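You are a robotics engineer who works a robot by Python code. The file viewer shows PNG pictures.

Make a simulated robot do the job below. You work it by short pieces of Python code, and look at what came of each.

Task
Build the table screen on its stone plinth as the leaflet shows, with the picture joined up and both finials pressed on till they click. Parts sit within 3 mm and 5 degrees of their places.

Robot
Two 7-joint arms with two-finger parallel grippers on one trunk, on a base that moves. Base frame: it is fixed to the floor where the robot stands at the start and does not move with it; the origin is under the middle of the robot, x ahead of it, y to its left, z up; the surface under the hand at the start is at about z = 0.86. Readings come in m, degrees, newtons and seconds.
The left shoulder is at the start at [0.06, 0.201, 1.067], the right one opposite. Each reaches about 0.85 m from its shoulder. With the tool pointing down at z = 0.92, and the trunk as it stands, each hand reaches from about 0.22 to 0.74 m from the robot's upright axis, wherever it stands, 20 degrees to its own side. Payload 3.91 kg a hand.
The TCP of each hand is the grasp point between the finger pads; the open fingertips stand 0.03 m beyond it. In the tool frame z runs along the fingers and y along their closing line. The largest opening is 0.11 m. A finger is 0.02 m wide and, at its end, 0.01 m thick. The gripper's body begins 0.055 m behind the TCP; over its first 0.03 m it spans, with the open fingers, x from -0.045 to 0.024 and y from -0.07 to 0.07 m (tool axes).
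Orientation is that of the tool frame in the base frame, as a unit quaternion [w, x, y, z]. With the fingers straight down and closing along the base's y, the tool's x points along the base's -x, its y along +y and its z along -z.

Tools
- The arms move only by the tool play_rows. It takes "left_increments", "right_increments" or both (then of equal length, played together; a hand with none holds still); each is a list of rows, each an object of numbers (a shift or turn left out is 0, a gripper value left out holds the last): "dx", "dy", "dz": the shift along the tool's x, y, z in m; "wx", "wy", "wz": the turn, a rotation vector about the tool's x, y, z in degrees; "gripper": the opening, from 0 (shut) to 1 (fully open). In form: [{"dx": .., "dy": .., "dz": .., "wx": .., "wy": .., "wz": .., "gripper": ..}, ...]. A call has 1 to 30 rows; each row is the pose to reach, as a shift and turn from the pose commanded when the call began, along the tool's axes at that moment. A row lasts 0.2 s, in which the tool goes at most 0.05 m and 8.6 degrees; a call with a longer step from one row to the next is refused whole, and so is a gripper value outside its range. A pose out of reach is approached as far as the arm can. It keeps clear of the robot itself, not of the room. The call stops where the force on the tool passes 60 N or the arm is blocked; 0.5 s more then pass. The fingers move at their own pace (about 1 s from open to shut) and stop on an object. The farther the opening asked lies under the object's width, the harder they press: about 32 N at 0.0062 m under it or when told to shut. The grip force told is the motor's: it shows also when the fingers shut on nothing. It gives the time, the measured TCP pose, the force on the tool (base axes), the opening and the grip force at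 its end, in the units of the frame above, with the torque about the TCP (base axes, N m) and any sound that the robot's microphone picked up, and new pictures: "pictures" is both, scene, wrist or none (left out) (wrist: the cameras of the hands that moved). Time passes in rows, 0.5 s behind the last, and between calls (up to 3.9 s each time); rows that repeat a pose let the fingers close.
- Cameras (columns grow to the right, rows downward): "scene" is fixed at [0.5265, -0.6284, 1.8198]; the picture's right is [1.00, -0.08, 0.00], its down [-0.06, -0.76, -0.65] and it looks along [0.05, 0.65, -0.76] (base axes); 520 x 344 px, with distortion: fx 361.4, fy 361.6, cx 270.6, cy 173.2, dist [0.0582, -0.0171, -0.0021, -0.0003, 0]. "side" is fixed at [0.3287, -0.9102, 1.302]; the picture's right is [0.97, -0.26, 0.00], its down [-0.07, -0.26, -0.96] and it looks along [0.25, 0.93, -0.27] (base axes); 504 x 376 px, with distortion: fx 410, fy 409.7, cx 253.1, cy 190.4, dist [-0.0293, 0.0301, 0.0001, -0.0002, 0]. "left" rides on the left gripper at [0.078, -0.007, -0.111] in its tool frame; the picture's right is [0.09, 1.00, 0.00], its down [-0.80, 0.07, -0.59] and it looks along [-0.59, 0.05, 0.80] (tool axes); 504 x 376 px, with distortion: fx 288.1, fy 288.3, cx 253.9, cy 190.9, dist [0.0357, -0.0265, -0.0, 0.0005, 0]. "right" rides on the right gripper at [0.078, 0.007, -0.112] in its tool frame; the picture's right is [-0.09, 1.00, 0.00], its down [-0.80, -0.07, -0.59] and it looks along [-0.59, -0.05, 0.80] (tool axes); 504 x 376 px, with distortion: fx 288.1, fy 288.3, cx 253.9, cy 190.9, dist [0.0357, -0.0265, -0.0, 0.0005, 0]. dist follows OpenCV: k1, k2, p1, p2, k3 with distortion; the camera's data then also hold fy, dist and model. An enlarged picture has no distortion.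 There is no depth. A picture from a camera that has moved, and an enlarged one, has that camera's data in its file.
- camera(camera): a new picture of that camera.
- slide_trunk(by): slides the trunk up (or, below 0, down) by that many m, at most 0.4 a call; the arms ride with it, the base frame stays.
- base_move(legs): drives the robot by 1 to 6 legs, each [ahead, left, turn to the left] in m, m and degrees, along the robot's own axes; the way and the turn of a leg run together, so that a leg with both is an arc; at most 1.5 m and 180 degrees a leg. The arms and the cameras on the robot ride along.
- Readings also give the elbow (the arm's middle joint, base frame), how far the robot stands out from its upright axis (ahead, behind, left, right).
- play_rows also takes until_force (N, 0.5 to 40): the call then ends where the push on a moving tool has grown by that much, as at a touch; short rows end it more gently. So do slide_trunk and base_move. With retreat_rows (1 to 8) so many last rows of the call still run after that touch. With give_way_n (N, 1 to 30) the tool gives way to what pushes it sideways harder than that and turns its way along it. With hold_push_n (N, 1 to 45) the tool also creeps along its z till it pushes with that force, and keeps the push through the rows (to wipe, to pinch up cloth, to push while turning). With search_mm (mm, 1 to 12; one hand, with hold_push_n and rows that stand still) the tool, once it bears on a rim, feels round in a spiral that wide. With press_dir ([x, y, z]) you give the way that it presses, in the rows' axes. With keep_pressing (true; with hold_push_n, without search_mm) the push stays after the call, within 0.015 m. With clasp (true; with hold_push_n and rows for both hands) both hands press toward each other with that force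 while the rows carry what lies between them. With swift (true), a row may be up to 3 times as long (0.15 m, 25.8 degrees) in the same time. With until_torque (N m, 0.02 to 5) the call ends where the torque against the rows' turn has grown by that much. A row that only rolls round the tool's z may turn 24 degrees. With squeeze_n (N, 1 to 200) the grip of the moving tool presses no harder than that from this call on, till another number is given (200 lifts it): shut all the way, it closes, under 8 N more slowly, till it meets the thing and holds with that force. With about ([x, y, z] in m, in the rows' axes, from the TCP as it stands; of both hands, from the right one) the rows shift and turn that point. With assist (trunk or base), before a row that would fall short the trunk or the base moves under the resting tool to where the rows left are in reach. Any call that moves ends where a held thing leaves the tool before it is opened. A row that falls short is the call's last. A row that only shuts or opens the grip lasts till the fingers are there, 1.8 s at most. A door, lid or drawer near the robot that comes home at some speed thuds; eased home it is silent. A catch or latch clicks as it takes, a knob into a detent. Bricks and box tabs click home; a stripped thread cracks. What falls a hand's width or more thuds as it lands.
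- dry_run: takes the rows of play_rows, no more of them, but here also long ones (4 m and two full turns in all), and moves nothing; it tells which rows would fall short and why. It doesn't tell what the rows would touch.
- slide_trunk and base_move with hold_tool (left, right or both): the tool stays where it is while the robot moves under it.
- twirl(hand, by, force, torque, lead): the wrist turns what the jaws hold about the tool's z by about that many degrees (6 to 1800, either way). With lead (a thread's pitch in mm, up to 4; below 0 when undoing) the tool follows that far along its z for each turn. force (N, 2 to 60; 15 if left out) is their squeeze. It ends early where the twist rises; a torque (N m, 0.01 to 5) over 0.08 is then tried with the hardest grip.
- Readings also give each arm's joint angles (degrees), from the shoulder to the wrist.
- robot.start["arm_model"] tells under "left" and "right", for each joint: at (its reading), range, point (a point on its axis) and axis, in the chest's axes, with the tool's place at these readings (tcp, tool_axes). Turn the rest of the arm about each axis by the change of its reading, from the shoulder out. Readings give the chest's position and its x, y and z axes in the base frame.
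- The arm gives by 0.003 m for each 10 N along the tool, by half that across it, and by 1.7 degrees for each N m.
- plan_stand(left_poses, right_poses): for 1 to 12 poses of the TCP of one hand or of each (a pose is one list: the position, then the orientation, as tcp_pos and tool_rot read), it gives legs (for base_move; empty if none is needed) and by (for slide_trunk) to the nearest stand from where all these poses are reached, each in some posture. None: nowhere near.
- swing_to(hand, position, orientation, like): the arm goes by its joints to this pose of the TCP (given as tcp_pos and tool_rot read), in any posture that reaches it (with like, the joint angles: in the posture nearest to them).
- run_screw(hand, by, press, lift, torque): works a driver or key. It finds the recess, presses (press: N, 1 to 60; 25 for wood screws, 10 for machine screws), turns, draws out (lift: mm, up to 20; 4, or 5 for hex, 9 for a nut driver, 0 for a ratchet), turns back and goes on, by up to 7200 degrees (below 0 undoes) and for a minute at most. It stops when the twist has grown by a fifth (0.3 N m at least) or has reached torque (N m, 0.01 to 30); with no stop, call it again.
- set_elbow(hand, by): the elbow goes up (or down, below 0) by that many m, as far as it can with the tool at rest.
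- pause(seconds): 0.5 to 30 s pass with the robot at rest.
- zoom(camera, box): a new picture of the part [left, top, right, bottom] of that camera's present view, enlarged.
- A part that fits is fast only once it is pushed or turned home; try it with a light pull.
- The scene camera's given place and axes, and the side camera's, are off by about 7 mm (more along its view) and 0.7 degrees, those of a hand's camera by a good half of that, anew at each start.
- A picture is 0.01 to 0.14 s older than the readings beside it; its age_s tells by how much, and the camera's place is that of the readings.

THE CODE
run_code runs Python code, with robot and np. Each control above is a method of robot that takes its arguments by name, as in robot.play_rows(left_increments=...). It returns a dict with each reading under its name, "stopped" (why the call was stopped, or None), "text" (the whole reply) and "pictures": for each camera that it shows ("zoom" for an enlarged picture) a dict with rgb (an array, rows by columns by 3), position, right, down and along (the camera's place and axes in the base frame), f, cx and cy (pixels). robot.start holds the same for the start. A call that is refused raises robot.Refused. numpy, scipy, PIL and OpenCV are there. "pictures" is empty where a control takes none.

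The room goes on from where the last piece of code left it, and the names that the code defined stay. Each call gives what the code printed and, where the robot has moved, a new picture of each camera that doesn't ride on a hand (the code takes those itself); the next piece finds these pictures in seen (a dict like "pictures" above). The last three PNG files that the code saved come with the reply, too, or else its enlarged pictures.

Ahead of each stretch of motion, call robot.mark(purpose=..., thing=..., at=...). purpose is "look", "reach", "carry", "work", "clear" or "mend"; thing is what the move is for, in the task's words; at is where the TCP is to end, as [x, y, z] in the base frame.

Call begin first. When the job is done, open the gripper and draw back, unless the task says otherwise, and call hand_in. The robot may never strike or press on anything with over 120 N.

Request:
begin()

```text
The code runs in /workdir/runs/start0.
t: 0.0
left_tcp_pos: [0.2778, 0.3499, 1.214]
left_tool_rot: [0.0, -0.001, 1.0, -0.001]
left_force: [0.7, 0.3, -1.4]
left_ft_torque: [0.0, -0.01, -0.01]
left_finger_gap: 0.1102
left_grip_force: 0.1
left_joint angles: [23.5, -16.3, 12.8, 95.2, -16.2, 96.5, -13.5]
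left_elbow: [-0.0262, 0.2762, 1.3866]
right_tcp_pos: [0.3763, 0.0075, 1.1562]
right_tool_rot: [0.002, -0.001, 1.0, 0.0]
right_force: [-0.8, 0.3, 0.4]
right_ft_torque: [-0.01, 0.04, 0.02]
right_finger_gap: 0.1101
right_grip_force: 0.0
right_joint angles: [92.9, -44.1, 104.8, 85.2, 22.9, 87.4, 12.8]
right_elbow: [0.0708, -0.0655, 1.3771]
trunk travel left (down, up): [-0.511, 0.079]
robot x, y, heading: [0.0017, -0.0, -0.0]
stands out: [0.422, 0.287, 0.421, 0.287]
chest position: [0.0013, 0.0013, 1.0677]
chest axes: [[1.0, 0.0, -0.0008], [0.0, 1.0, -0.001], [0.0008, 0.001, 1.0]]
at 0 s; pictures: scene, side
```

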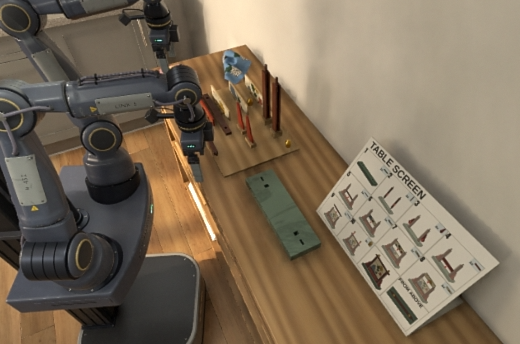

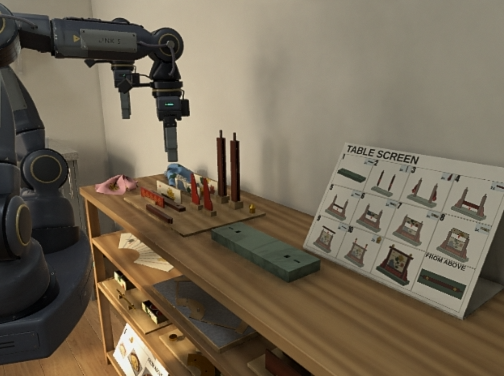

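```python
print(robot.start.keys())
from PIL import Image
def save(p,name):
    Image.fromarray(np.asarray(p['rgb']).astype(np.uint8)).save(name)
r=robot.zoom(camera='side',box=[300,130,504,320]); p=r['pictures']['zoom']; print(p['rgb'].shape,{k:v for k,v in p.items() if k!='rgb'}); save(p,'a.png')
r=robot.zoom(camera='scene',box=[310,130,510,340]); save(r['pictures']['zoom'],'b.png')
r=robot.zoom(camera='scene',box=[180,40,320,185]); save(r['pictures']['zoom'],'c.png')
```

```text
dict_keys(['stopped', 'text', 't', 'left_tcp_pos', 'left_tool_rot', 'left_force', 'left_ft_torque', 'left_finger_gap', 'left_grip_force', 'left_joint angles', 'left_elbow', 'right_tcp_pos', 'right_tool_rot', 'right_force', 'right_ft_torque', 'right_finger_gap', 'right_grip_force', 'right_joint angles', 'right_elbow', 'trunk travel left (down, up)', 'robot x, y, heading', 'stands out', 'chest position', 'chest axes', 'pictures', 'arm_model'])
(376, 504, 3) {'position': array([ 0.3287, -0.9102,  1.302 ]), 'right': array([ 0.9666, -0.2563,  0.    ]), 'down': array([-0.0685, -0.2584, -0.9636]), 'along': array([ 0.2469,  0.9314, -0.2673]), 'f': 805.9, 'cx': -2.3, 'cy': 119.5, 'age_s': 0.102}
at 0 s; pictures: a.png, b.png, c.png
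```

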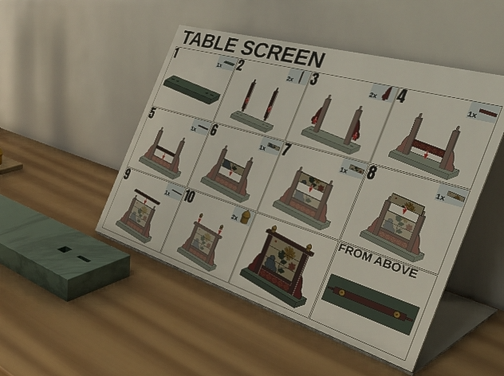

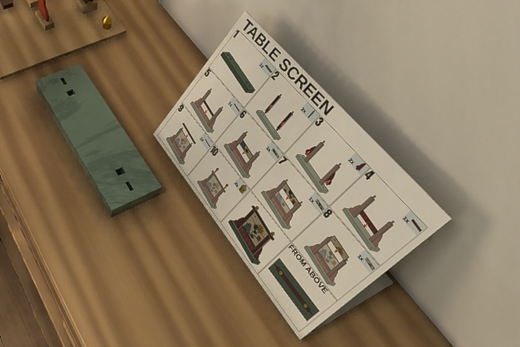

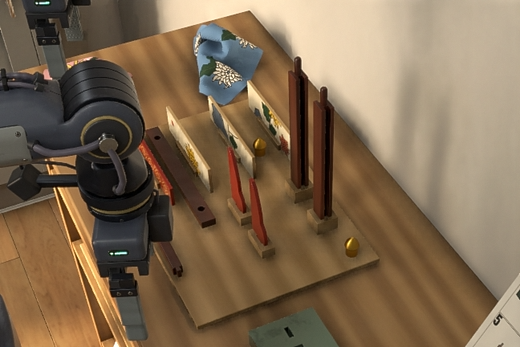

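```python
def zs(cam,box):
    return robot.zoom(camera=cam,box=box)['pictures']['zoom']
def mont(ps,name,cols=2,scale=1):
    ims=[Image.fromarray(np.asarray(p['rgb'] if isinstance(p,dict) else p).astype(np.uint8)) for p in ps]
    w=max(i.width for i in ims);h=max(i.height for i in ims)
    rows=(len(ims)+cols-1)//cols
    M=Image.new('RGB',(w*cols,h*rows))
    for k,i in enumerate(ims): M.paste(i,((k%cols)*w,(k//cols)*h))
    if scale!=1: M=M.resize((int(M.width*scale),int(M.height*scale)),Image.LANCZOS)
    M.save(name)
def cz(cam,u,v,w):
    h=w*0.746 if cam!='scene' else w*0.66
    return zs(cam,[u-w/2,v-h/2,u+w/2,v+h/2])
cs=[(354,172),(385,179),(421,188),(468,199),(337,203),(369,216),(406,228),(455,242),(324,238),(356,252),(396,265),(442,282)]
ps=[cz('side',u,v,60) for u,v in cs]
mont(ps[:4],'a.png');mont(ps[4:8],'b.png');mont(ps[8:],'c.png')
```

```text
at 0 s; pictures: a.png, b.png, c.png
```

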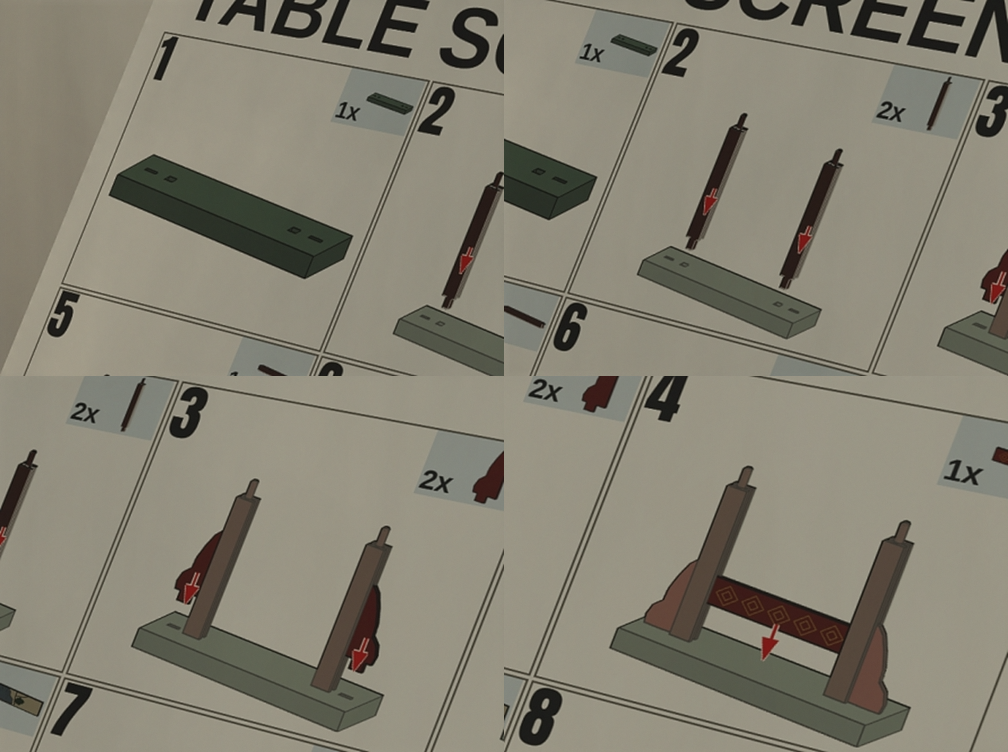

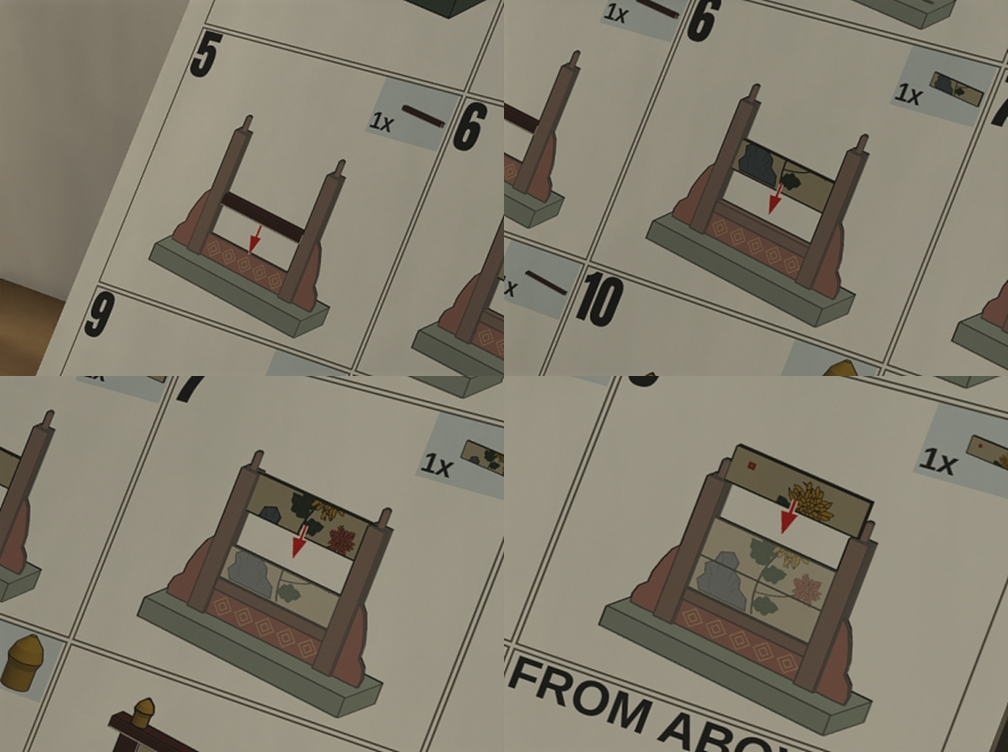

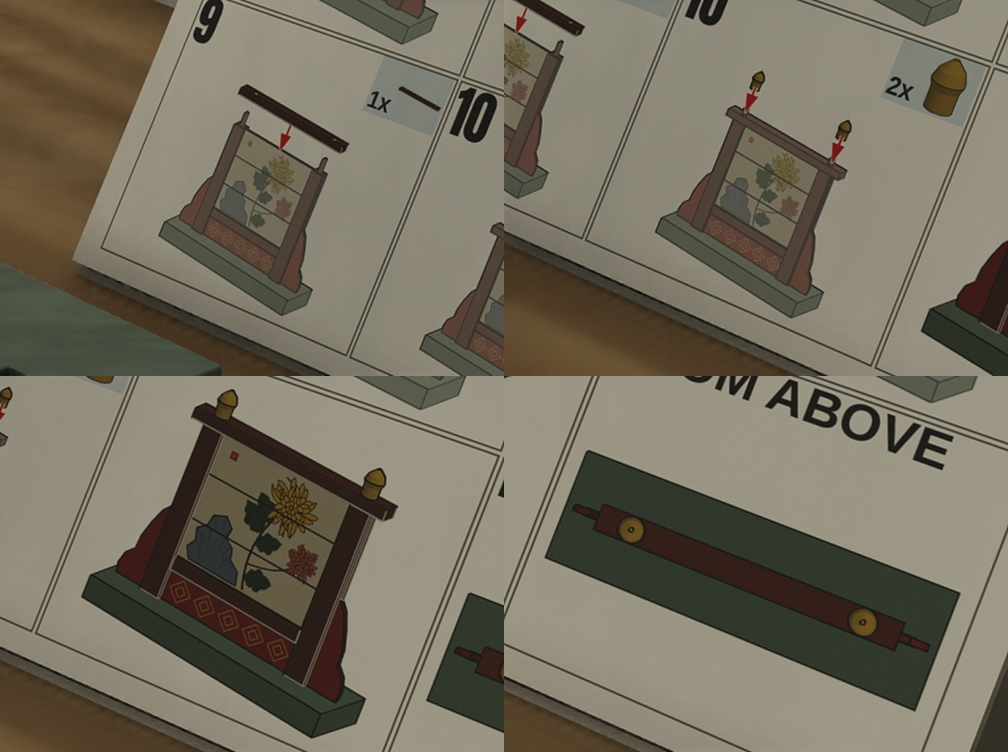

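```python
ps=[cz('side',200,185,150),cz('side',175,200,80),cz('side',228,185,80),cz('side',228,150,80)]
mont(ps,'a.png')
ps=[cz('scene',230,105,70),cz('scene',265,100,100),cz('scene',260,135,85),cz('scene',283,215,140)]
mont(ps,'b.png')
pl=robot.camera(camera='left')['pictures']['left'];pr=robot.camera(camera='right')['pictures']['right']
mont([pl,pr],'c.png')
for p in (pl,pr): print({k:v for k,v in p.items() if k!='rgb'})
print(robot.start['arm_model'])
print({k:v for k,v in robot.start['pictures']['scene'].items() if k!='rgb'})
```

```text
{'position': array([0.1982, 0.3447, 1.3259]), 'right': array([-8.820e-02,  9.961e-01, -5.000e-04]), 'down': array([0.8021, 0.0713, 0.5928]), 'along': array([ 0.5906,  0.0519, -0.8053]), 'f': 288.1, 'cx': 253.9, 'cy': 190.9, 'fy': 288.3, 'dist': array([ 0.0357, -0.0265, -0.    ,  0.0005,  0.    ]), 'model': 'radial', 'age_s': 0.041}
{'position': array([0.2993, 0.0133, 1.268 ]), 'right': array([ 0.0889,  0.996 , -0.0015]), 'down': array([ 0.7998, -0.0705,  0.5962]), 'along': array([ 0.5937, -0.0543, -0.8029]), 'f': 288.1, 'cx': 253.9, 'cy': 190.9, 'fy': 288.3, 'dist': array([ 0.0357, -0.0265, -0.    ,  0.0005,  0.    ]), 'model': 'radial', 'age_s': 0.03}
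{'left': {'at': [23.51, -16.27, 12.8, 95.19, -16.21, 96.45, -13.52], 'range': [[-129.0, 129.0], [-84.0, 118.0], [-147.0, 147.0], [2.0, 152.0], [-164.0, 164.0], [-115.0, 115.0], [-172.0, 172.0]], 'point': [[0.0593, 0.1453, -0.1508], [0.0592, 0.2003, 0.0005], [0.033, 0.223, 0.0958], [-0.0279, 0.2758, 0.3182], [0.0685, 0.299, 0.3295], [0.2735, 0.3482, 0.3536], [0.2736, 0.3483, 0.2836]], 'axis': [[-0.0007, 0.342, 0.9397], [-0.3986, 0.8617, -0.3139], [0.2576, -0.2233, -0.9401], [-0.1937, 0.9413, -0.2766], [-0.9661, -0.2321, -0.1133], [-0.2337, 0.9723, 0.0008], [-0.0007, -0.001, 1.0]], 'slides': [False, False, False, False, False, False, False], 'tcp': [0.2737, 0.3484, 0.1486], 'tool_axes': [[-1.0, 0.0, -0.0007], [0.0, 1.0, 0.001], [0.0007, 0.001, -1.0]]}, 'right': {'at': [92.9, -44.07, 104.84, 85.18, 22.94, 87.37, 12.81], 'range': [[-129.0, 129.0], [-84.0, 118.0], [-147.0, 147.0], [2.0, 152.0], [-164.0, 164.0], [-115.0, 115.0], [-172.0, 172.0]], 'point': [[0.0593, -0.1471, -0.1511], [0.0592, -0.2025, 0.0001], [0.0627, -0.1614, 0.0927], [0.0708, -0.0655, 0.3088], [0.1681, -0.0434, 0.3046], [0.3748, 0.0036, 0.2955], [0.375, 0.0037, 0.2255]], 'axis': [[0.0007, 0.3438, -0.939], [0.9988, -0.0475, -0.0166], [0.0344, 0.4053, 0.9135], [-0.2204, 0.8946, -0.3886], [0.9743, 0.2214, -0.0429], [-0.2215, 0.9752, 0.0009], [0.0028, 0.0016, -1.0]], 'slides': [False, False, False, False, False, False, False], 'tcp': [0.3753, 0.0039, 0.0905], 'tool_axes': [[-1.0, 0.0002, -0.0028], [0.0002, 1.0, 0.0016], [0.0028, 0.0016, -1.0]]}}
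{'position': array([ 0.5265, -0.6284,  1.8198]), 'right': array([ 0.9969, -0.0784,  0.    ]), 'down': array([-0.0595, -0.7574, -0.6502]), 'along': array([ 0.051 ,  0.6482, -0.7598]), 'f': 361.4, 'cx': 270.6, 'cy': 173.2, 'fy': 361.6, 'dist': array([ 0.0582, -0.0171, -0.0021, -0.0003,  0.    ]), 'model': 'radial', 'age_s': 0.064}
at 0 s; pictures: a.png, b.png, c.png
```

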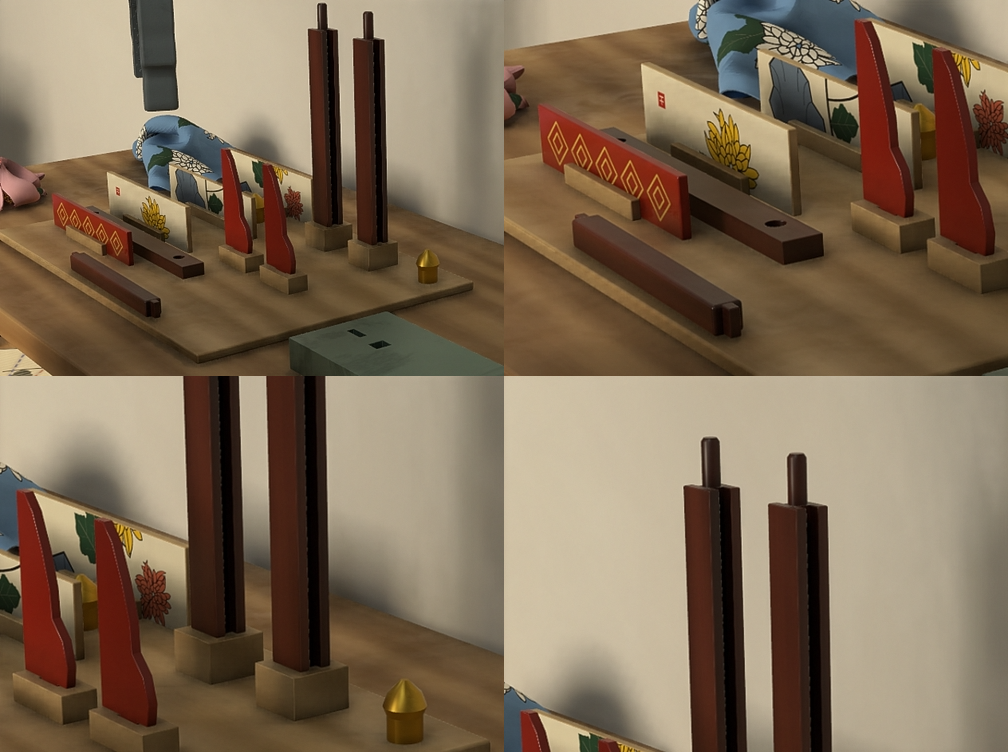

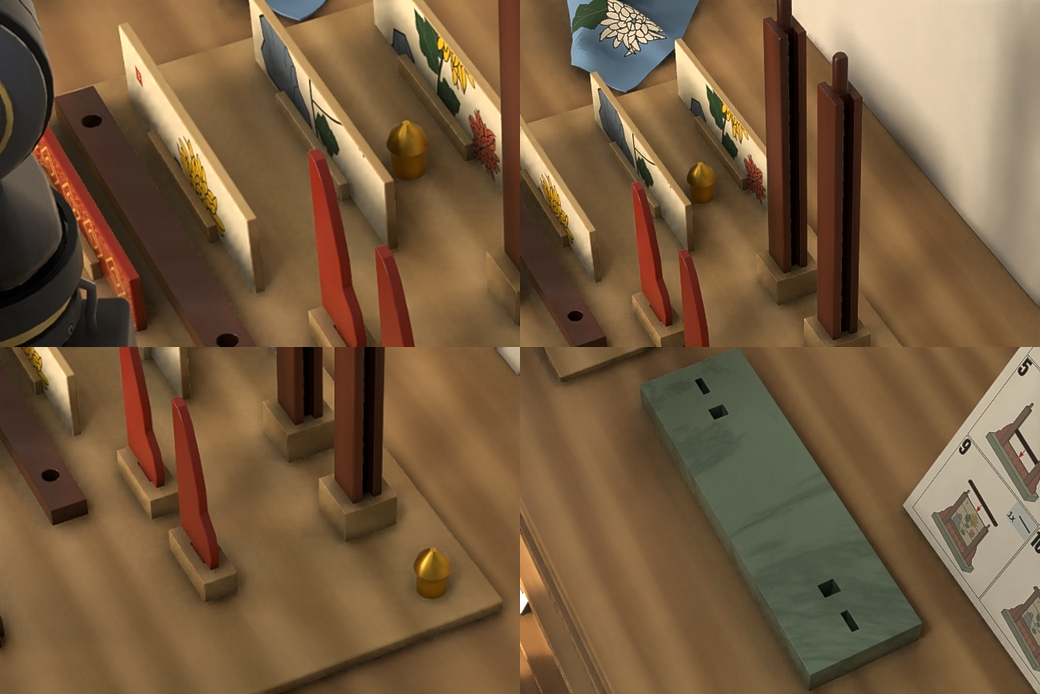

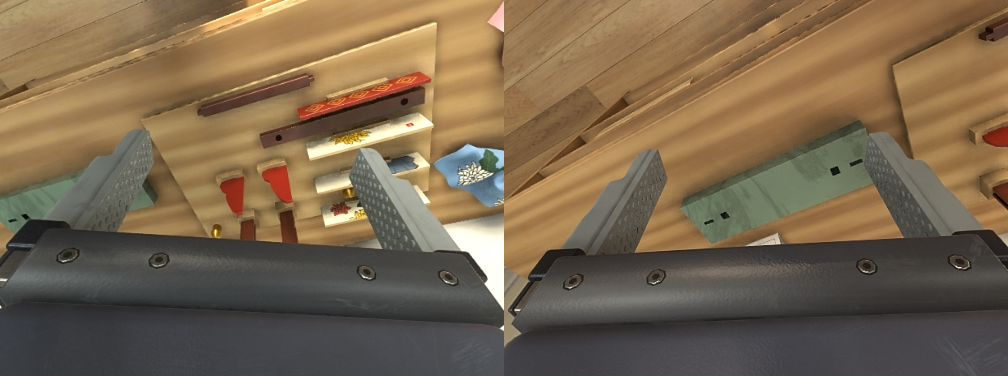

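```python
import cv2, time, pickle
def hires(cam,box,s):
    # pinhole mosaic of the box (approx. in undistorted pixel coordinates) at scale s
    W,H=(520,344) if cam=='scene' else (504,376)
    f0,cx0,cy0={'scene':(361.4,270.6,173.2),'side':(410,253.1,190.4),'left':(288.1,253.9,190.9),'right':(288.1,253.9,190.9)}[cam]
    l,t,r,b=box
    w=W/s;h=H/s
    nx=max(1,int(np.ceil((r-l-w)/(w*0.9)-1e-6))+1);ny=max(1,int(np.ceil((b-t-h)/(h*0.9)-1e-6))+1)
    OW,OH=int((r-l)*s),int((b-t)*s)
    out=np.zeros((OH,OW,3),np.float32);wt=np.zeros((OH,OW),np.float32)
    F=f0*s;CX=(cx0-l)*s;CY=(cy0-t)*s
    for x in (np.linspace(l,r-w,nx) if nx>1 else [(l+r-w)/2]):
        for y in (np.linspace(t,b-h,ny) if ny>1 else [(t+b-h)/2]):
            x=min(max(x,0),W-w);y=min(max(y,0),H-h)
            p=zs(cam,[x,y,x+w,y+h])
            k=F/p['f']
            A=np.array([[k,0,CX-k*p['cx']],[0,k,CY-k*p['cy']]])
            out+=cv2.warpAffine(p['rgb'].astype(np.float32),A,(OW,OH),flags=cv2.INTER_LINEAR)
            wt+=cv2.warpAffine(np.ones(p['rgb'].shape[:2],np.float32),A,(OW,OH),flags=cv2.INTER_LINEAR)
    out/=np.maximum(wt,1e-3)[...,None]
    return dict(rgb=out.clip(0,255).astype(np.uint8),position=np.array(p['position']),right=np.array(p['right']),down=np.array(p['down']),along=np.array(p['along']),f=F,cx=CX,cy=CY,cam=cam)
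def grid(p,name,step=100,gamma=1.0):
    im=(255*(p['rgb']/255.)**gamma).astype(np.uint8).copy()
    for x in range(0,im.shape[1],step):
        cv2.line(im,(x,0),(x,8),(0,255,255),1);cv2.putText(im,str(x),(x+2,20),0,0.4,(0,255,255),1)
    for y in range(0,im.shape[0],step):
        cv2.line(im,(0,y),(8,y),(0,255,255),1);cv2.putText(im,str(y),(10,y+4),0,0.4,(0,255,255),1)
    Image.fromarray(im).save(name)
t0=time.time()
L0=hires('left',[130,10,450,250],4)
R0=hires('right',[160,20,504,260],4)
print(time.time()-t0)
grid(L0,'a.png');grid(R0,'b.png')
```

```text
10.877885818481445
at 0 s; pictures: a.png, b.png
```

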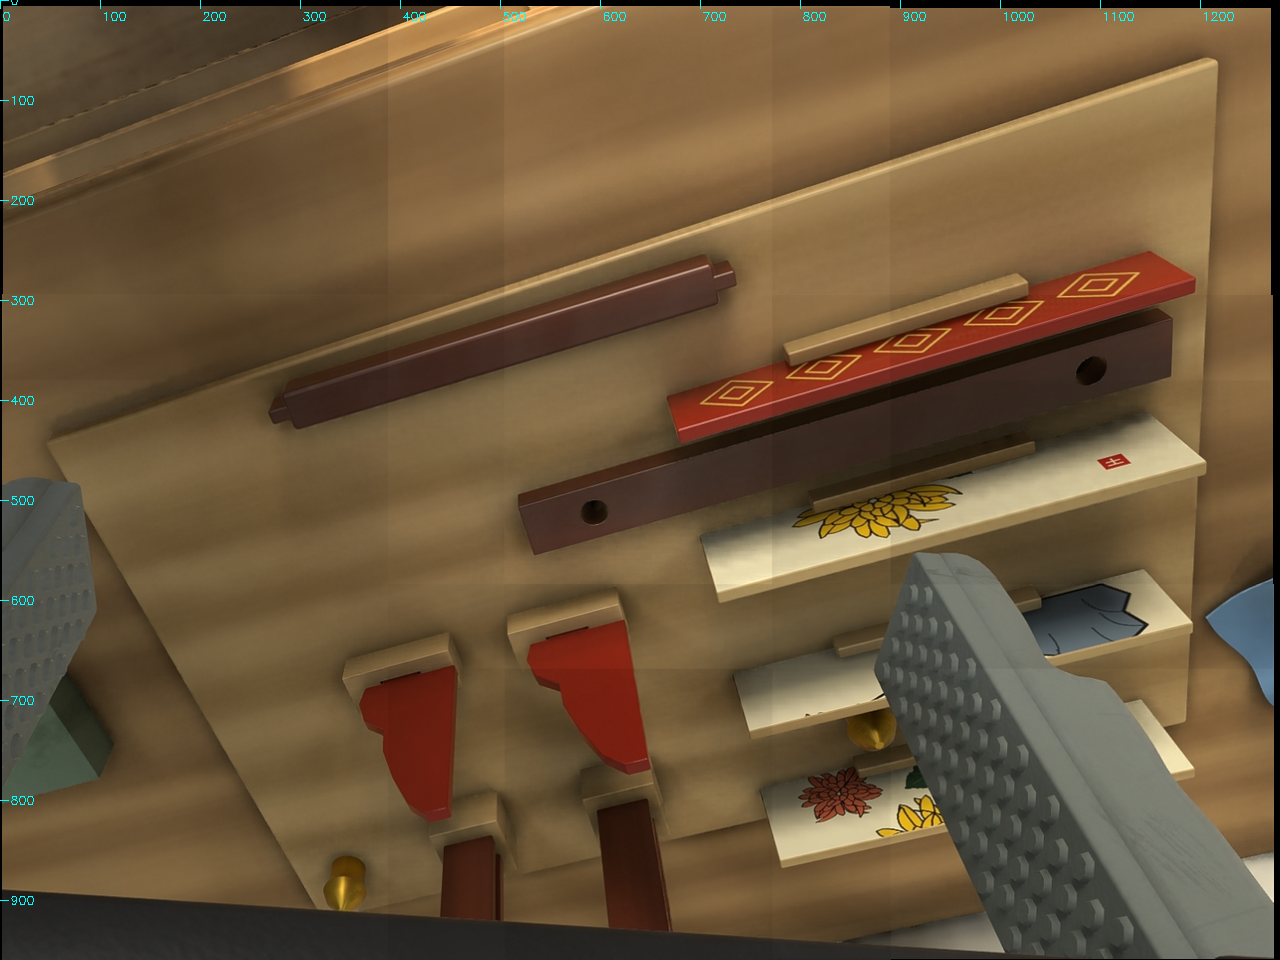

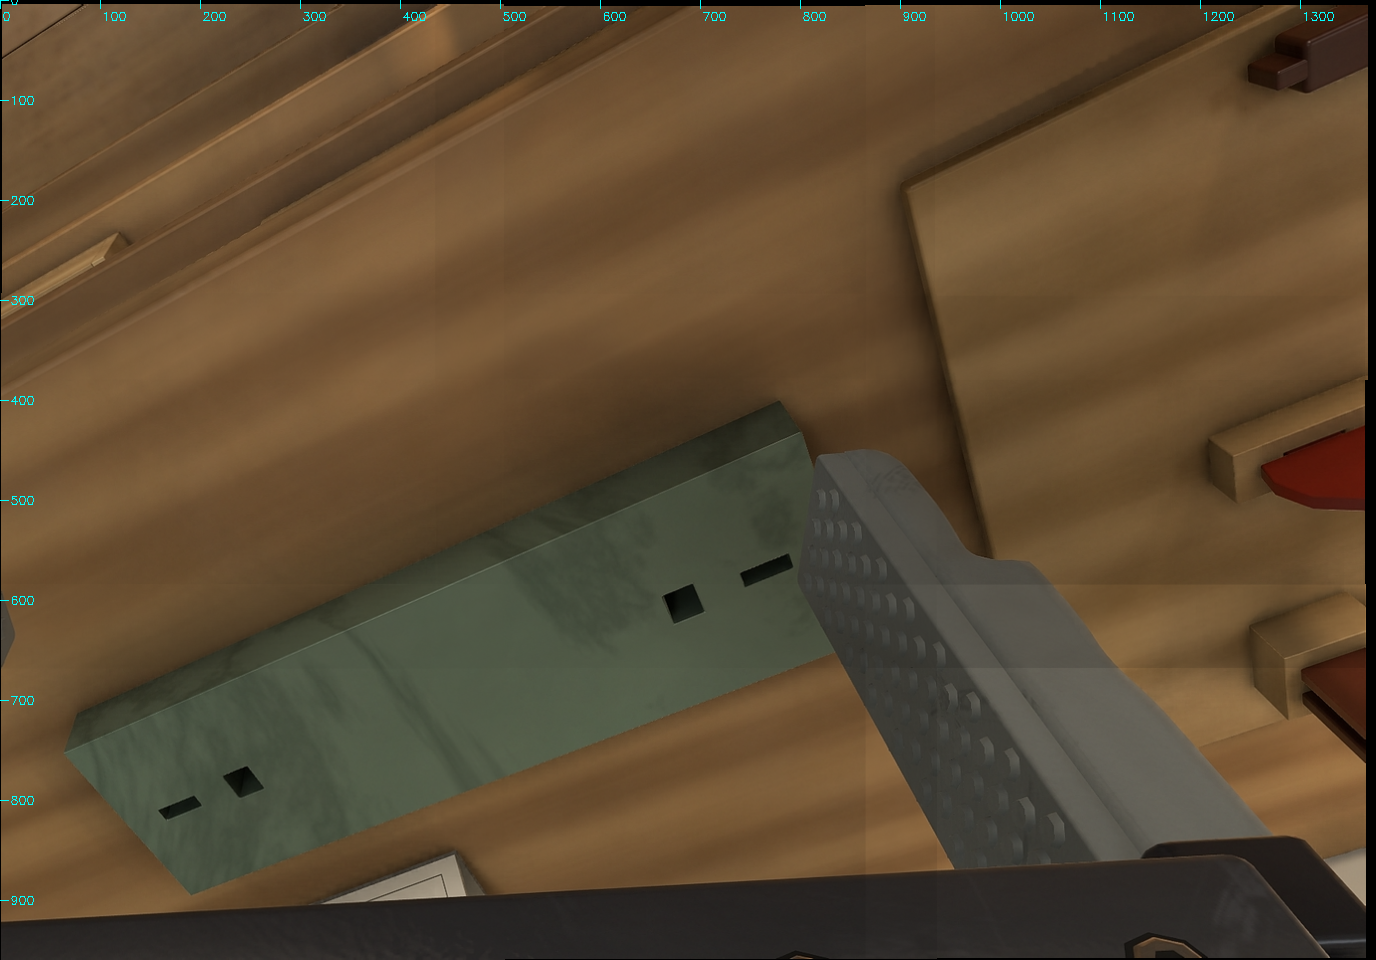

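```python
S0=hires('scene',[185,50,335,270],6)
D0=hires('side',[125,120,335,295],6)
grid(S0,'a.png',gamma=0.8);grid(D0,'b.png',gamma=0.8)
pickle.dump(dict(S0=S0,D0=D0,L0=L0,R0=R0),open('v0.pkl','wb'))
```

```text
at 0 s; pictures: a.png, b.png
```

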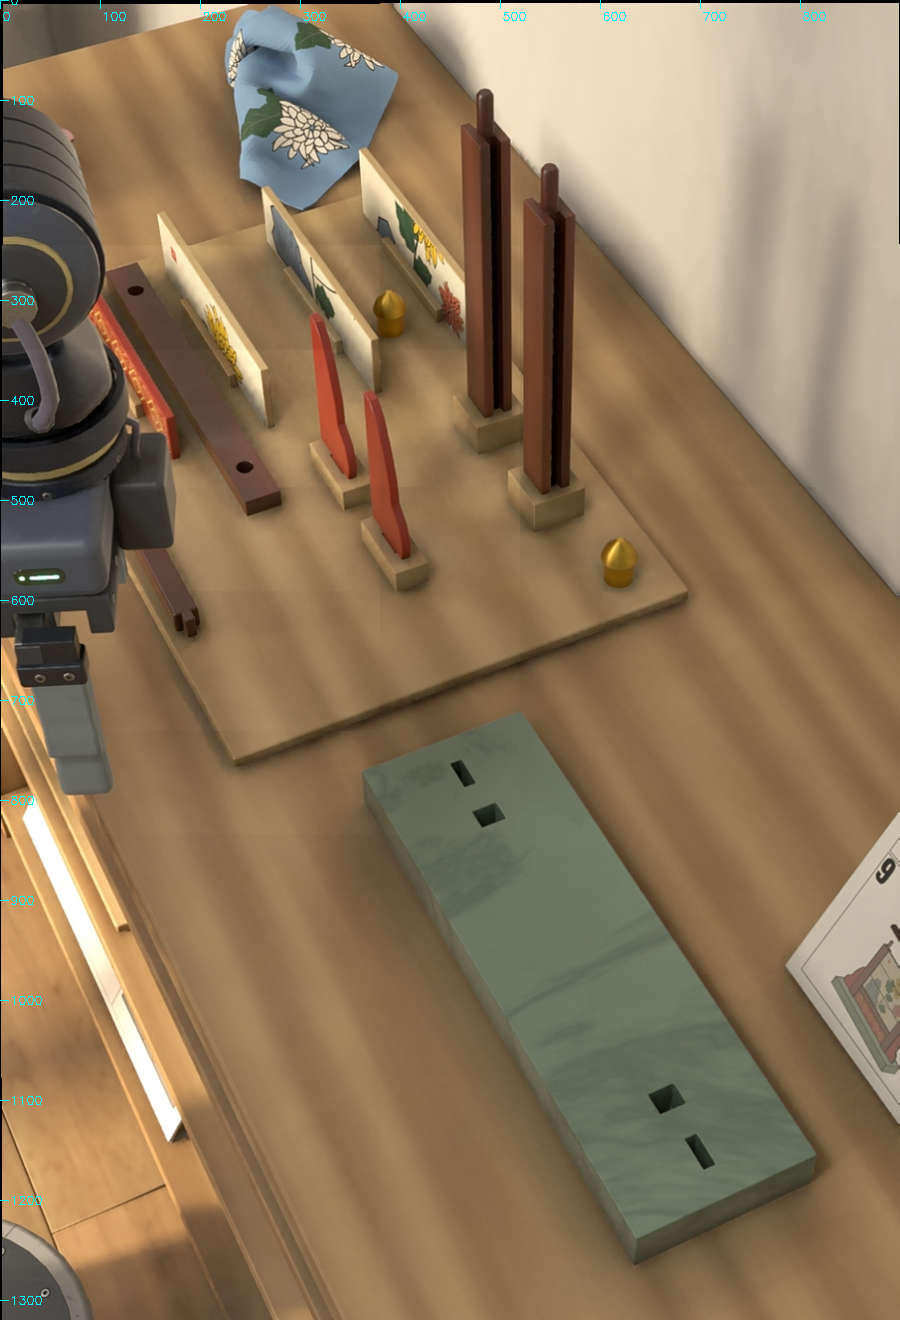

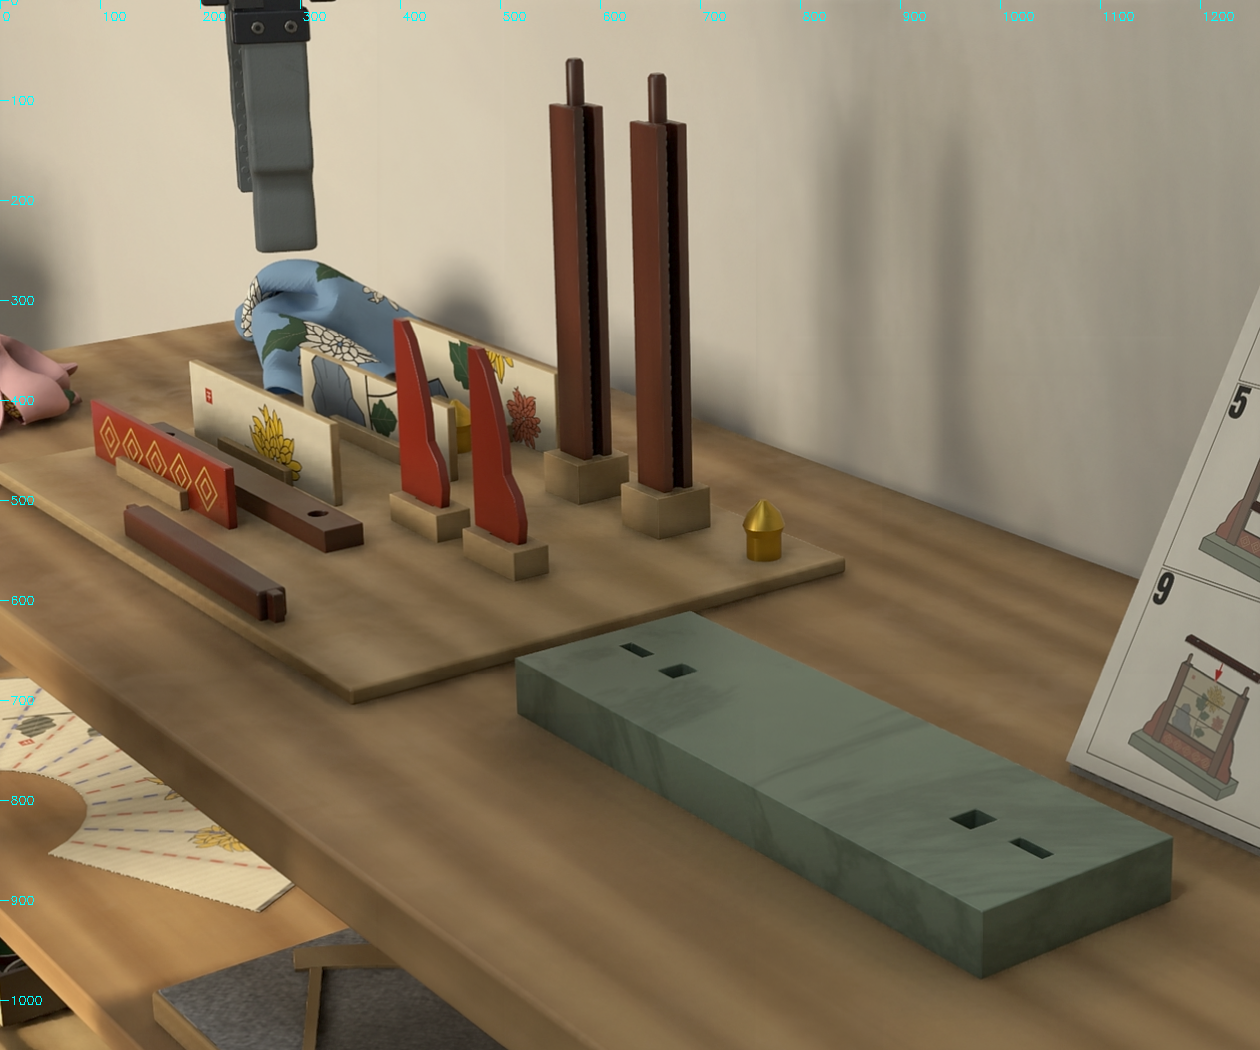

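```python
from scipy.optimize import least_squares
from scipy.spatial.transform import Rotation as Rot
np.set_printoptions(precision=4,suppress=True,linewidth=160)
V=dict(S0=S0,D0=D0,L0=L0,R0=R0)
obs={
'pl_nl':dict(S0=(363,772),D0=(516,660),R0=(801,432)),
'pl_fl':dict(S0=(522,712),D0=(692,611),L0=(98,777)),
'pl_nr':dict(S0=(637,1240),D0=(983,911),R0=(64,751)),
'pl_fr':dict(S0=(816,1155),D0=(1173,838),R0=(192,894)),
'pl_nr_b':dict(S0=(635,1264),D0=(982,978),R0=(78,713)),
'pl_nl_b':dict(D0=(517,713),R0=(780,400)),
'hL':dict(S0=(488.5,815),D0=(677.5,670.5),R0=(683.5,603.5)),
'hR':dict(S0=(666.5,1099),D0=(973,819),R0=(243,782)),
'sL':dict(S0=(462.5,773),D0=(637,650),R0=(766.5,570)),
'sR':dict(S0=(699.5,1151.5),D0=(1031.5,848),R0=(180,807.5)),
'trR':dict(S0=(245,467),D0=(317.5,514),L0=(594.5,512)),
'trL':dict(S0=(135.5,290.5),L0=(1091,370.5)),
'tr_nr':dict(S0=(247,502),D0=(326,531),L0=(519,505)),
'tr_fr':dict(S0=(280,491),D0=(363,523),L0=(535,554)),
'tray_nr':dict(S0=(237,760),D0=(353,692),L0=(48,443),R0=(905,188)),
'tray_fr':dict(S0=(688,593),D0=(845,561)),
'p3_tl':dict(S0=(158,214),D0=(190,362),L0=(1205,460)),
'p3_tr':dict(S0=(262,372),D0=(331,424),L0=(718,590)),
'p3_br':dict(S0=(267,427),D0=(334,505),L0=(701,537)),
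'p1_tl':dict(S0=(262,188),D0=(301,348),L0=(1191,621)),
'p1_tr':dict(S0=(372,339),D0=(447,406),L0=(749,729)),
'p2_tl':dict(S0=(359,151),L0=(1193,768)),
'ap_tl':dict(D0=(91,401),L0=(1195,279)),
'ap_tr':dict(S0=(167,419),D0=(226,469),L0=(678,431)),
'f1_tip':dict(S0=(620,538),D0=(764,499)),
'pin1':dict(S0=(484.5,93),D0=(574,59)),
'pin2':dict(S0=(549.5,167),D0=(657,74)),
'post1_nl':dict(S0=(461,125),D0=(549,104)),
'post2_nl':dict(S0=(524,200),D0=(630,122)),
'post1_bnl':dict(S0=(469,398),D0=(560,451),L0=(647,799)),
'post2_bnl':dict(S0=(525,473),D0=(638,483),L0=(493,837)),
'br1_t':dict(S0=(310,314),D0=(393,319),L0=(649,760)),
'br2_t':dict(S0=(364,393),D0=(468,346),L0=(450,808)),
'hold2_nr':dict(S0=(396,571),D0=(515,551),L0=(344,680),R0=(1232,457)),
}
def camRP(p): return np.array([p['right'],p['down'],p['along']]).T, np.array(p['position'])
def orth(R):
    u,s,vt=np.linalg.svd(R);return u@vt
CAL={c:np.zeros(6) for c in ('scene','side','left','right')}
def campose(p,cal=None):
    d=(cal or CAL)[p['cam']]
    if 'R0_' not in p: p['R0_']=orth(camRP(p)[0])
    R=p['R0_'];C=p['position']
    return R@Rot.from_rotvec(d[3:]).as_matrix(), C+R@d[:3]
def proj(p,X,cal=None):
    R,C=campose(p,cal);Y=(np.asarray(X)-C)@R
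    return np.stack([p['f']*Y[...,0]/Y[...,2]+p['cx'],p['f']*Y[...,1]/Y[...,2]+p['cy']],-1)
def ray(p,uv,cal=None):
    R,C=campose(p,cal);d=R@np.array([(uv[0]-p['cx'])/p['f'],(uv[1]-p['cy'])/p['f'],1]);return C,d/np.linalg.norm(d)
def onz(p,uv,z):
    C,d=ray(p,uv);return C+d*(z-C[2])/d[2]
def tri(o):
    A=np.zeros((3,3));b=np.zeros(3)
    for k,uv in o.items():
        C,d=ray(V[k],uv);M=np.eye(3)-np.outer(d,d);A+=M;b+=M@C
    return np.linalg.solve(A,b)
names=list(obs);cams=list(CAL)
sig={'scene':[.005,.005,.009]+[np.radians(.5)]*3,'side':[.005,.005,.009]+[np.radians(.5)]*3,'left':[.0025]*3+[np.radians(.3)]*3,'right':[.0025]*3+[np.radians(.3)]*3}
def res(x):
    cal={c:x[6*i:6*i+6] for i,c in enumerate(cams)};P=x[24:].reshape(-1,3);r=[]
    for n,X in zip(names,P):
        for k,uv in obs[n].items(): r+=list(proj(V[k],X,cal)-uv)
    for c in cams: r+=list(cal[c]/sig[c])
    z=[P[names.index(n)][2] for n in ('pl_nl','pl_fl','pl_nr','pl_fr','hL','hR','sL','sR')]
    r+=list((z-np.mean(z))/0.0002)
    for a,b in(('trR','trL'),('tray_nr','tray_fr'),('p3_tl','p2_tl')): r.append((P[names.index(a)][2]-P[names.index(b)][2])/0.0003)
    for a,b in(('post1_nl','post1_bnl'),('post2_nl','post2_bnl')): r+=list((P[names.index(a)][:2]-P[names.index(b)][:2])/0.0005)
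    return np.array(r)
x0=np.r_[np.zeros(24),np.concatenate([tri(obs[n]) for n in names])]
s=least_squares(res,x0,loss='soft_l1',x_scale=0.001)
for i,c in enumerate(cams): CAL[c]=s.x[6*i:6*i+6];print(c,CAL[c][:3]*1000,np.degrees(CAL[c][3:]))
PT=dict(zip(names,s.x[24:].reshape(-1,3)))
for n in names: print(n,PT[n],{k:np.round(proj(V[k],PT[n])-uv,1).tolist() for k,uv in obs[n].items()})
G0=hires('side',[95,20,200,175],6);G1=hires('scene',[130,55,220,190],6)
grid(G0,'a.png',gamma=0.6);grid(G1,'b.png',gamma=0.7)
```

```text
scene [-6.3341 -4.0227 -4.7829] [-0.3981 -0.6583 -0.2339]
side [-0.928  -1.6399 -6.8498] [-0.522  -0.1633  0.5178]
left [-0.0346  1.3019  1.5372] [-0.1451  0.1841  0.0219]
right [-0.3848 -0.9194  0.4572] [ 0.0298 -0.0312 -0.1644]
pl_nl [0.4824 0.1464 0.8861] {'S0': [-0.3, -0.6], 'D0': [0.4, -1.6], 'R0': [-0.5, -0.3]}
pl_fl [0.5744 0.1836 0.8862] {'S0': [-0.1, 0.1], 'D0': [-0.6, 0.8], 'L0': [0.1, 1.5]}
pl_nr [ 0.6055 -0.1502  0.8862] {'S0': [-0.2, -0.9], 'D0': [-0.3, 0.7], 'R0': [-0.4, 1.3]}
pl_fr [ 0.6974 -0.1115  0.8861] {'S0': [-0.2, -0.3], 'D0': [-0.1, -1.2], 'R0': [-0.9, 0.3]}
pl_nr_b [ 0.6057 -0.1497  0.859 ] {'S0': [-0.1, 0.4], 'D0': [-0.3, 0.1], 'R0': [0.3, 0.6]}
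pl_nl_b [0.4818 0.1466 0.8589] {'D0': [0.4, -0.2], 'R0': [-0.0, -0.3]}
hL [0.551  0.1103 0.8863] {'S0': [0.3, -0.1], 'D0': [0.4, 0.2], 'R0': [0.0, -0.9]}
hR [ 0.6283 -0.0755  0.8863] {'S0': [0.1, 0.2], 'D0': [0.4, 0.0], 'R0': [0.3, -0.9]}
sL [0.5384 0.1409 0.8863] {'S0': [0.6, 0.3], 'D0': [0.2, 0.0], 'R0': [0.2, -0.7]}
sR [ 0.6411 -0.106   0.8863] {'S0': [0.4, 0.4], 'D0': [0.0, -0.0], 'R0': [0.3, -0.6]}
trR [0.413  0.407  0.8814] {'S0': [-0.0, 0.2], 'D0': [0.2, -0.5], 'L0': [0.0, -0.2]}
trL [0.3356 0.592  0.8814] {'S0': [0.5, 0.1], 'L0': [0.0, -0.2]}
tr_nr [0.4142 0.3751 0.8809] {'S0': [-0.5, 0.2], 'D0': [-0.8, 0.7], 'L0': [0.1, 3.0]}
tr_fr [0.4354 0.3842 0.8808] {'S0': [0.2, -0.3], 'D0': [-0.4, 0.3], 'L0': [-0.1, 0.1]}
tray_nr [0.4089 0.1764 0.8661] {'S0': [-1.3, 0.5], 'D0': [-0.2, -0.2], 'L0': [0.5, -0.8], 'R0': [-0.1, 2.7]}
tray_fr [0.684  0.29   0.8661] {'S0': [-0.1, 0.1], 'D0': [0.1, -0.2]}
p3_tl [0.354  0.628  0.9181] {'S0': [-0.3, -0.2], 'D0': [-0.6, -0.5], 'L0': [-0.2, 0.4]}
p3_tr [0.4265 0.4569 0.9171] {'S0': [-0.5, -0.3], 'D0': [-0.6, 2.0], 'L0': [-0.1, 1.4]}
p3_br [0.426  0.4568 0.87  ] {'S0': [0.4, 0.3], 'D0': [0.2, -0.6], 'L0': [0.0, -0.6]}
p1_tl [0.425  0.6577 0.914 ] {'S0': [-0.2, 0.3], 'D0': [-0.5, 0.4], 'L0': [0.1, 0.7]}
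p1_tr [0.4971 0.486  0.9151] {'S0': [-1.3, 0.6], 'D0': [-0.1, 0.6], 'L0': [0.2, 2.7]}
p2_tl [0.4969 0.6899 0.9182] {'S0': [3.8, 0.5], 'L0': [0.2, -0.8]}
ap_tl [0.2935 0.6031 0.9039] {'D0': [1.1, -0.3], 'L0': [-0.0, -0.5]}
ap_tr [0.3656 0.4308 0.9043] {'S0': [0.2, -0.2], 'D0': [-0.3, 0.2], 'L0': [-0.1, 0.1]}
f1_tip [0.6431 0.3067 0.8998] {'S0': [0.6, 0.2], 'D0': [-0.6, -0.1]}
pin1 [0.5723 0.4454 1.1219] {'S0': [-0.0, -0.0], 'D0': [0.0, 0.0]}
pin2 [0.6037 0.3721 1.1218] {'S0': [0.2, 0.0], 'D0': [-0.2, -0.0]}
post1_nl [0.5587 0.4529 1.0963] {'S0': [-0.1, 0.2], 'D0': [0.2, -0.2]}
post2_nl [0.59   0.3796 1.0956] {'S0': [-0.1, 0.0], 'D0': [0.2, -0.0]}
post1_bnl [0.5587 0.4528 0.8918] {'S0': [-0.4, -2.2], 'D0': [1.1, 0.2], 'L0': [-0.2, -0.7]}
post2_bnl [0.59   0.3795 0.8916] {'S0': [-0.3, -2.4], 'D0': [1.3, -0.0], 'L0': [-0.3, -1.4]}
br1_t [0.4627 0.4273 0.9849] {'S0': [0.1, 0.2], 'D0': [0.6, -1.0], 'L0': [0.1, -0.7]}
br2_t [0.4938 0.3542 0.9841] {'S0': [0.2, -1.1], 'D0': [0.1, 0.3], 'L0': [-0.3, -0.3]}
hold2_nr [0.5064 0.3029 0.8845] {'S0': [0.5, 1.2], 'D0': [-1.0, 0.4], 'L0': [-0.2, 0.2], 'R0': [0.6, 0.3]}
at 0 s; pictures: a.png, b.png
```

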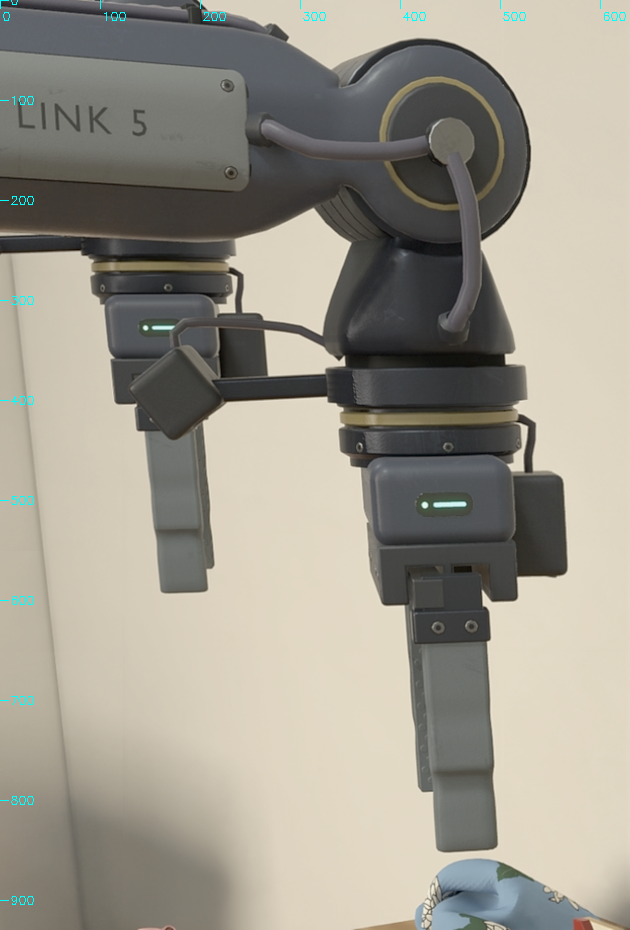

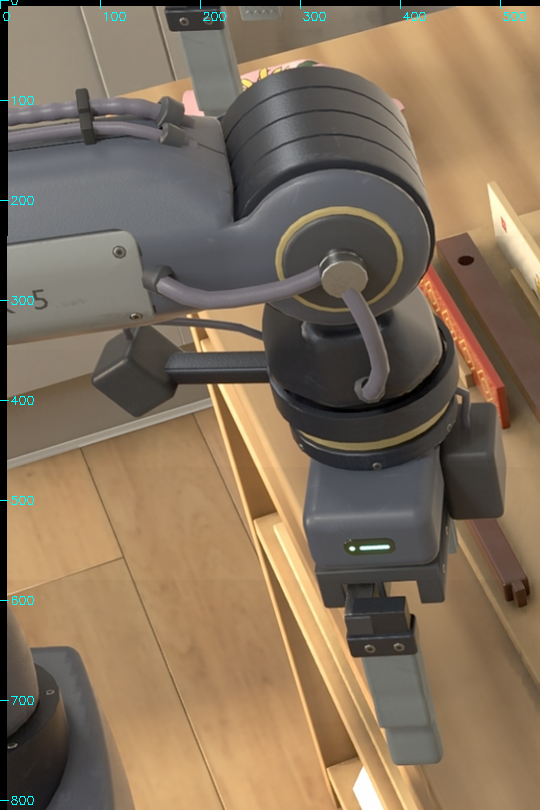

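```python
def crop(p,box,k,gamma=0.6,pts=None,lines=None,step=None):
    l,t,r,b=[int(v) for v in box]
    im=(255*(p['rgb']/255.)**gamma).astype(np.uint8)
    A=np.array([[k,0,-k*l],[0,k,-k*t]],float)
    o=cv2.warpAffine(im,A,(int((r-l)*k),int((b-t)*k)),flags=cv2.INTER_CUBIC)
    step=step or (10 if k>=5 else 20 if k>=2.5 else 50 if k>=1 else 100)
    for x in range((l//step+1)*step,r,step):
        X=int((x-l)*k);cv2.line(o,(X,0),(X,6),(0,255,255),1);cv2.putText(o,str(x),(X-10,18),0,0.35,(0,255,255),1)
    for y in range((t//step+1)*step,b,step):
        Y=int((y-t)*k);cv2.line(o,(0,Y),(6,Y),(0,255,255),1);cv2.putText(o,str(y),(8,Y+4),0,0.35,(0,255,255),1)
    f=lambda X:tuple(np.round((proj(p,X)-[l,t])*k*16).astype(int).tolist())
    for X in (pts if pts is not None else []): cv2.circle(o,f(X),32,(0,255,0),1,cv2.LINE_AA,4)
    for a,c in (lines or []): cv2.line(o,f(a),f(c),(0,255,0),1,cv2.LINE_AA,4)
    return o
O=(PT['hL']+PT['hR'])/2;O[2]=0
U=PT['sL']-PT['sR'];U[2]=0;U/=np.linalg.norm(U);N=np.array([U[1],-U[0],0]);Z=np.array([0,0,1.])
print(O,U,N,np.degrees(np.arctan2(N[1],N[0])))
def toP(X): X=np.asarray(X)-O;return np.array([X@N,X@U,X@Z]).T
def W(n,u,z): return O+n*N+u*U+z*Z
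for n in names: print(n,np.round(toP(PT[n])*1000,1))
mont([crop(S0,[445,80,595,240],4),crop(D0,[540,45,700,205],4),crop(S0,[445,380,595,540],4),crop(D0,[540,410,720,550],3.5)],'a.png')
mont([crop(L0,[330,580,680,880],2),crop(R0,[1170,340,1376,780],1.5),crop(D0,[380,305,570,590],2.3),crop(S0,[290,300,450,600],2.2)],'b.png')
mont([crop(L0,[255,360,355,440],5),crop(L0,[660,240,760,320],5),crop(D0,[220,560,320,640],5),crop(R0,[1240,15,1340,100],5),crop(D0,[715,490,815,570],5),crop(S0,[570,520,670,600],5)],'c.png')
```

```text
[0.5896 0.0174 0.    ] [-0.3841  0.9233  0.    ] [0.9233 0.3841 0.    ] 22.58622136109839
pl_nl [-49.5 160.3 886.1]
pl_fl [ 49.8 159.4 886.2]
pl_nr [ -49.7 -160.9  886.2]
pl_fr [  50.  -160.4  886.1]
pl_nr_b [ -49.3 -160.4  859. ]
pl_nl_b [-49.9 160.7 858.9]
hL [  0.  100.6 886.3]
hR [  -0.  -100.6  886.3]
sL [  0.2 133.7 886.3]
sR [   0.2 -133.7  886.3]
trR [-13.5 427.6 881.4]
trL [-13.9 628.1 881.4]
tr_nr [-24.5 397.7 880.9]
tr_fr [ -1.5 397.9 880.8]
tray_nr [-105.8  216.2  866.1]
tray_fr [191.9 215.5 866.1]
p3_tl [ 16.9 654.3 918.1]
p3_tr [ 18.2 468.5 917.1]
p3_br [ 17.7 468.6 870. ]
p1_tl [ 94.  654.4 914. ]
p1_tr [ 94.6 468.3 915.1]
p2_tl [172.7 656.6 918.2]
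ap_tl [-48.4 654.5 903.9]
ap_tr [-48.1 467.8 904.3]
f1_tip [160.5 246.6 899.8]
pin1 [ 148.4  401.9 1121.9]
pin2 [ 149.2  322.1 1121.8]
post1_nl [ 138.7  414.  1096.3]
post2_nl [ 139.5  334.3 1095.6]
post1_bnl [138.7 414.  891.8]
post2_bnl [139.5 334.2 891.6]
br1_t [ 40.2 427.3 984.9]
br2_t [ 40.9 347.8 984.1]
hold2_nr [ 32.8 295.6 884.5]
at 0 s; pictures: a.png, b.png, c.png
```

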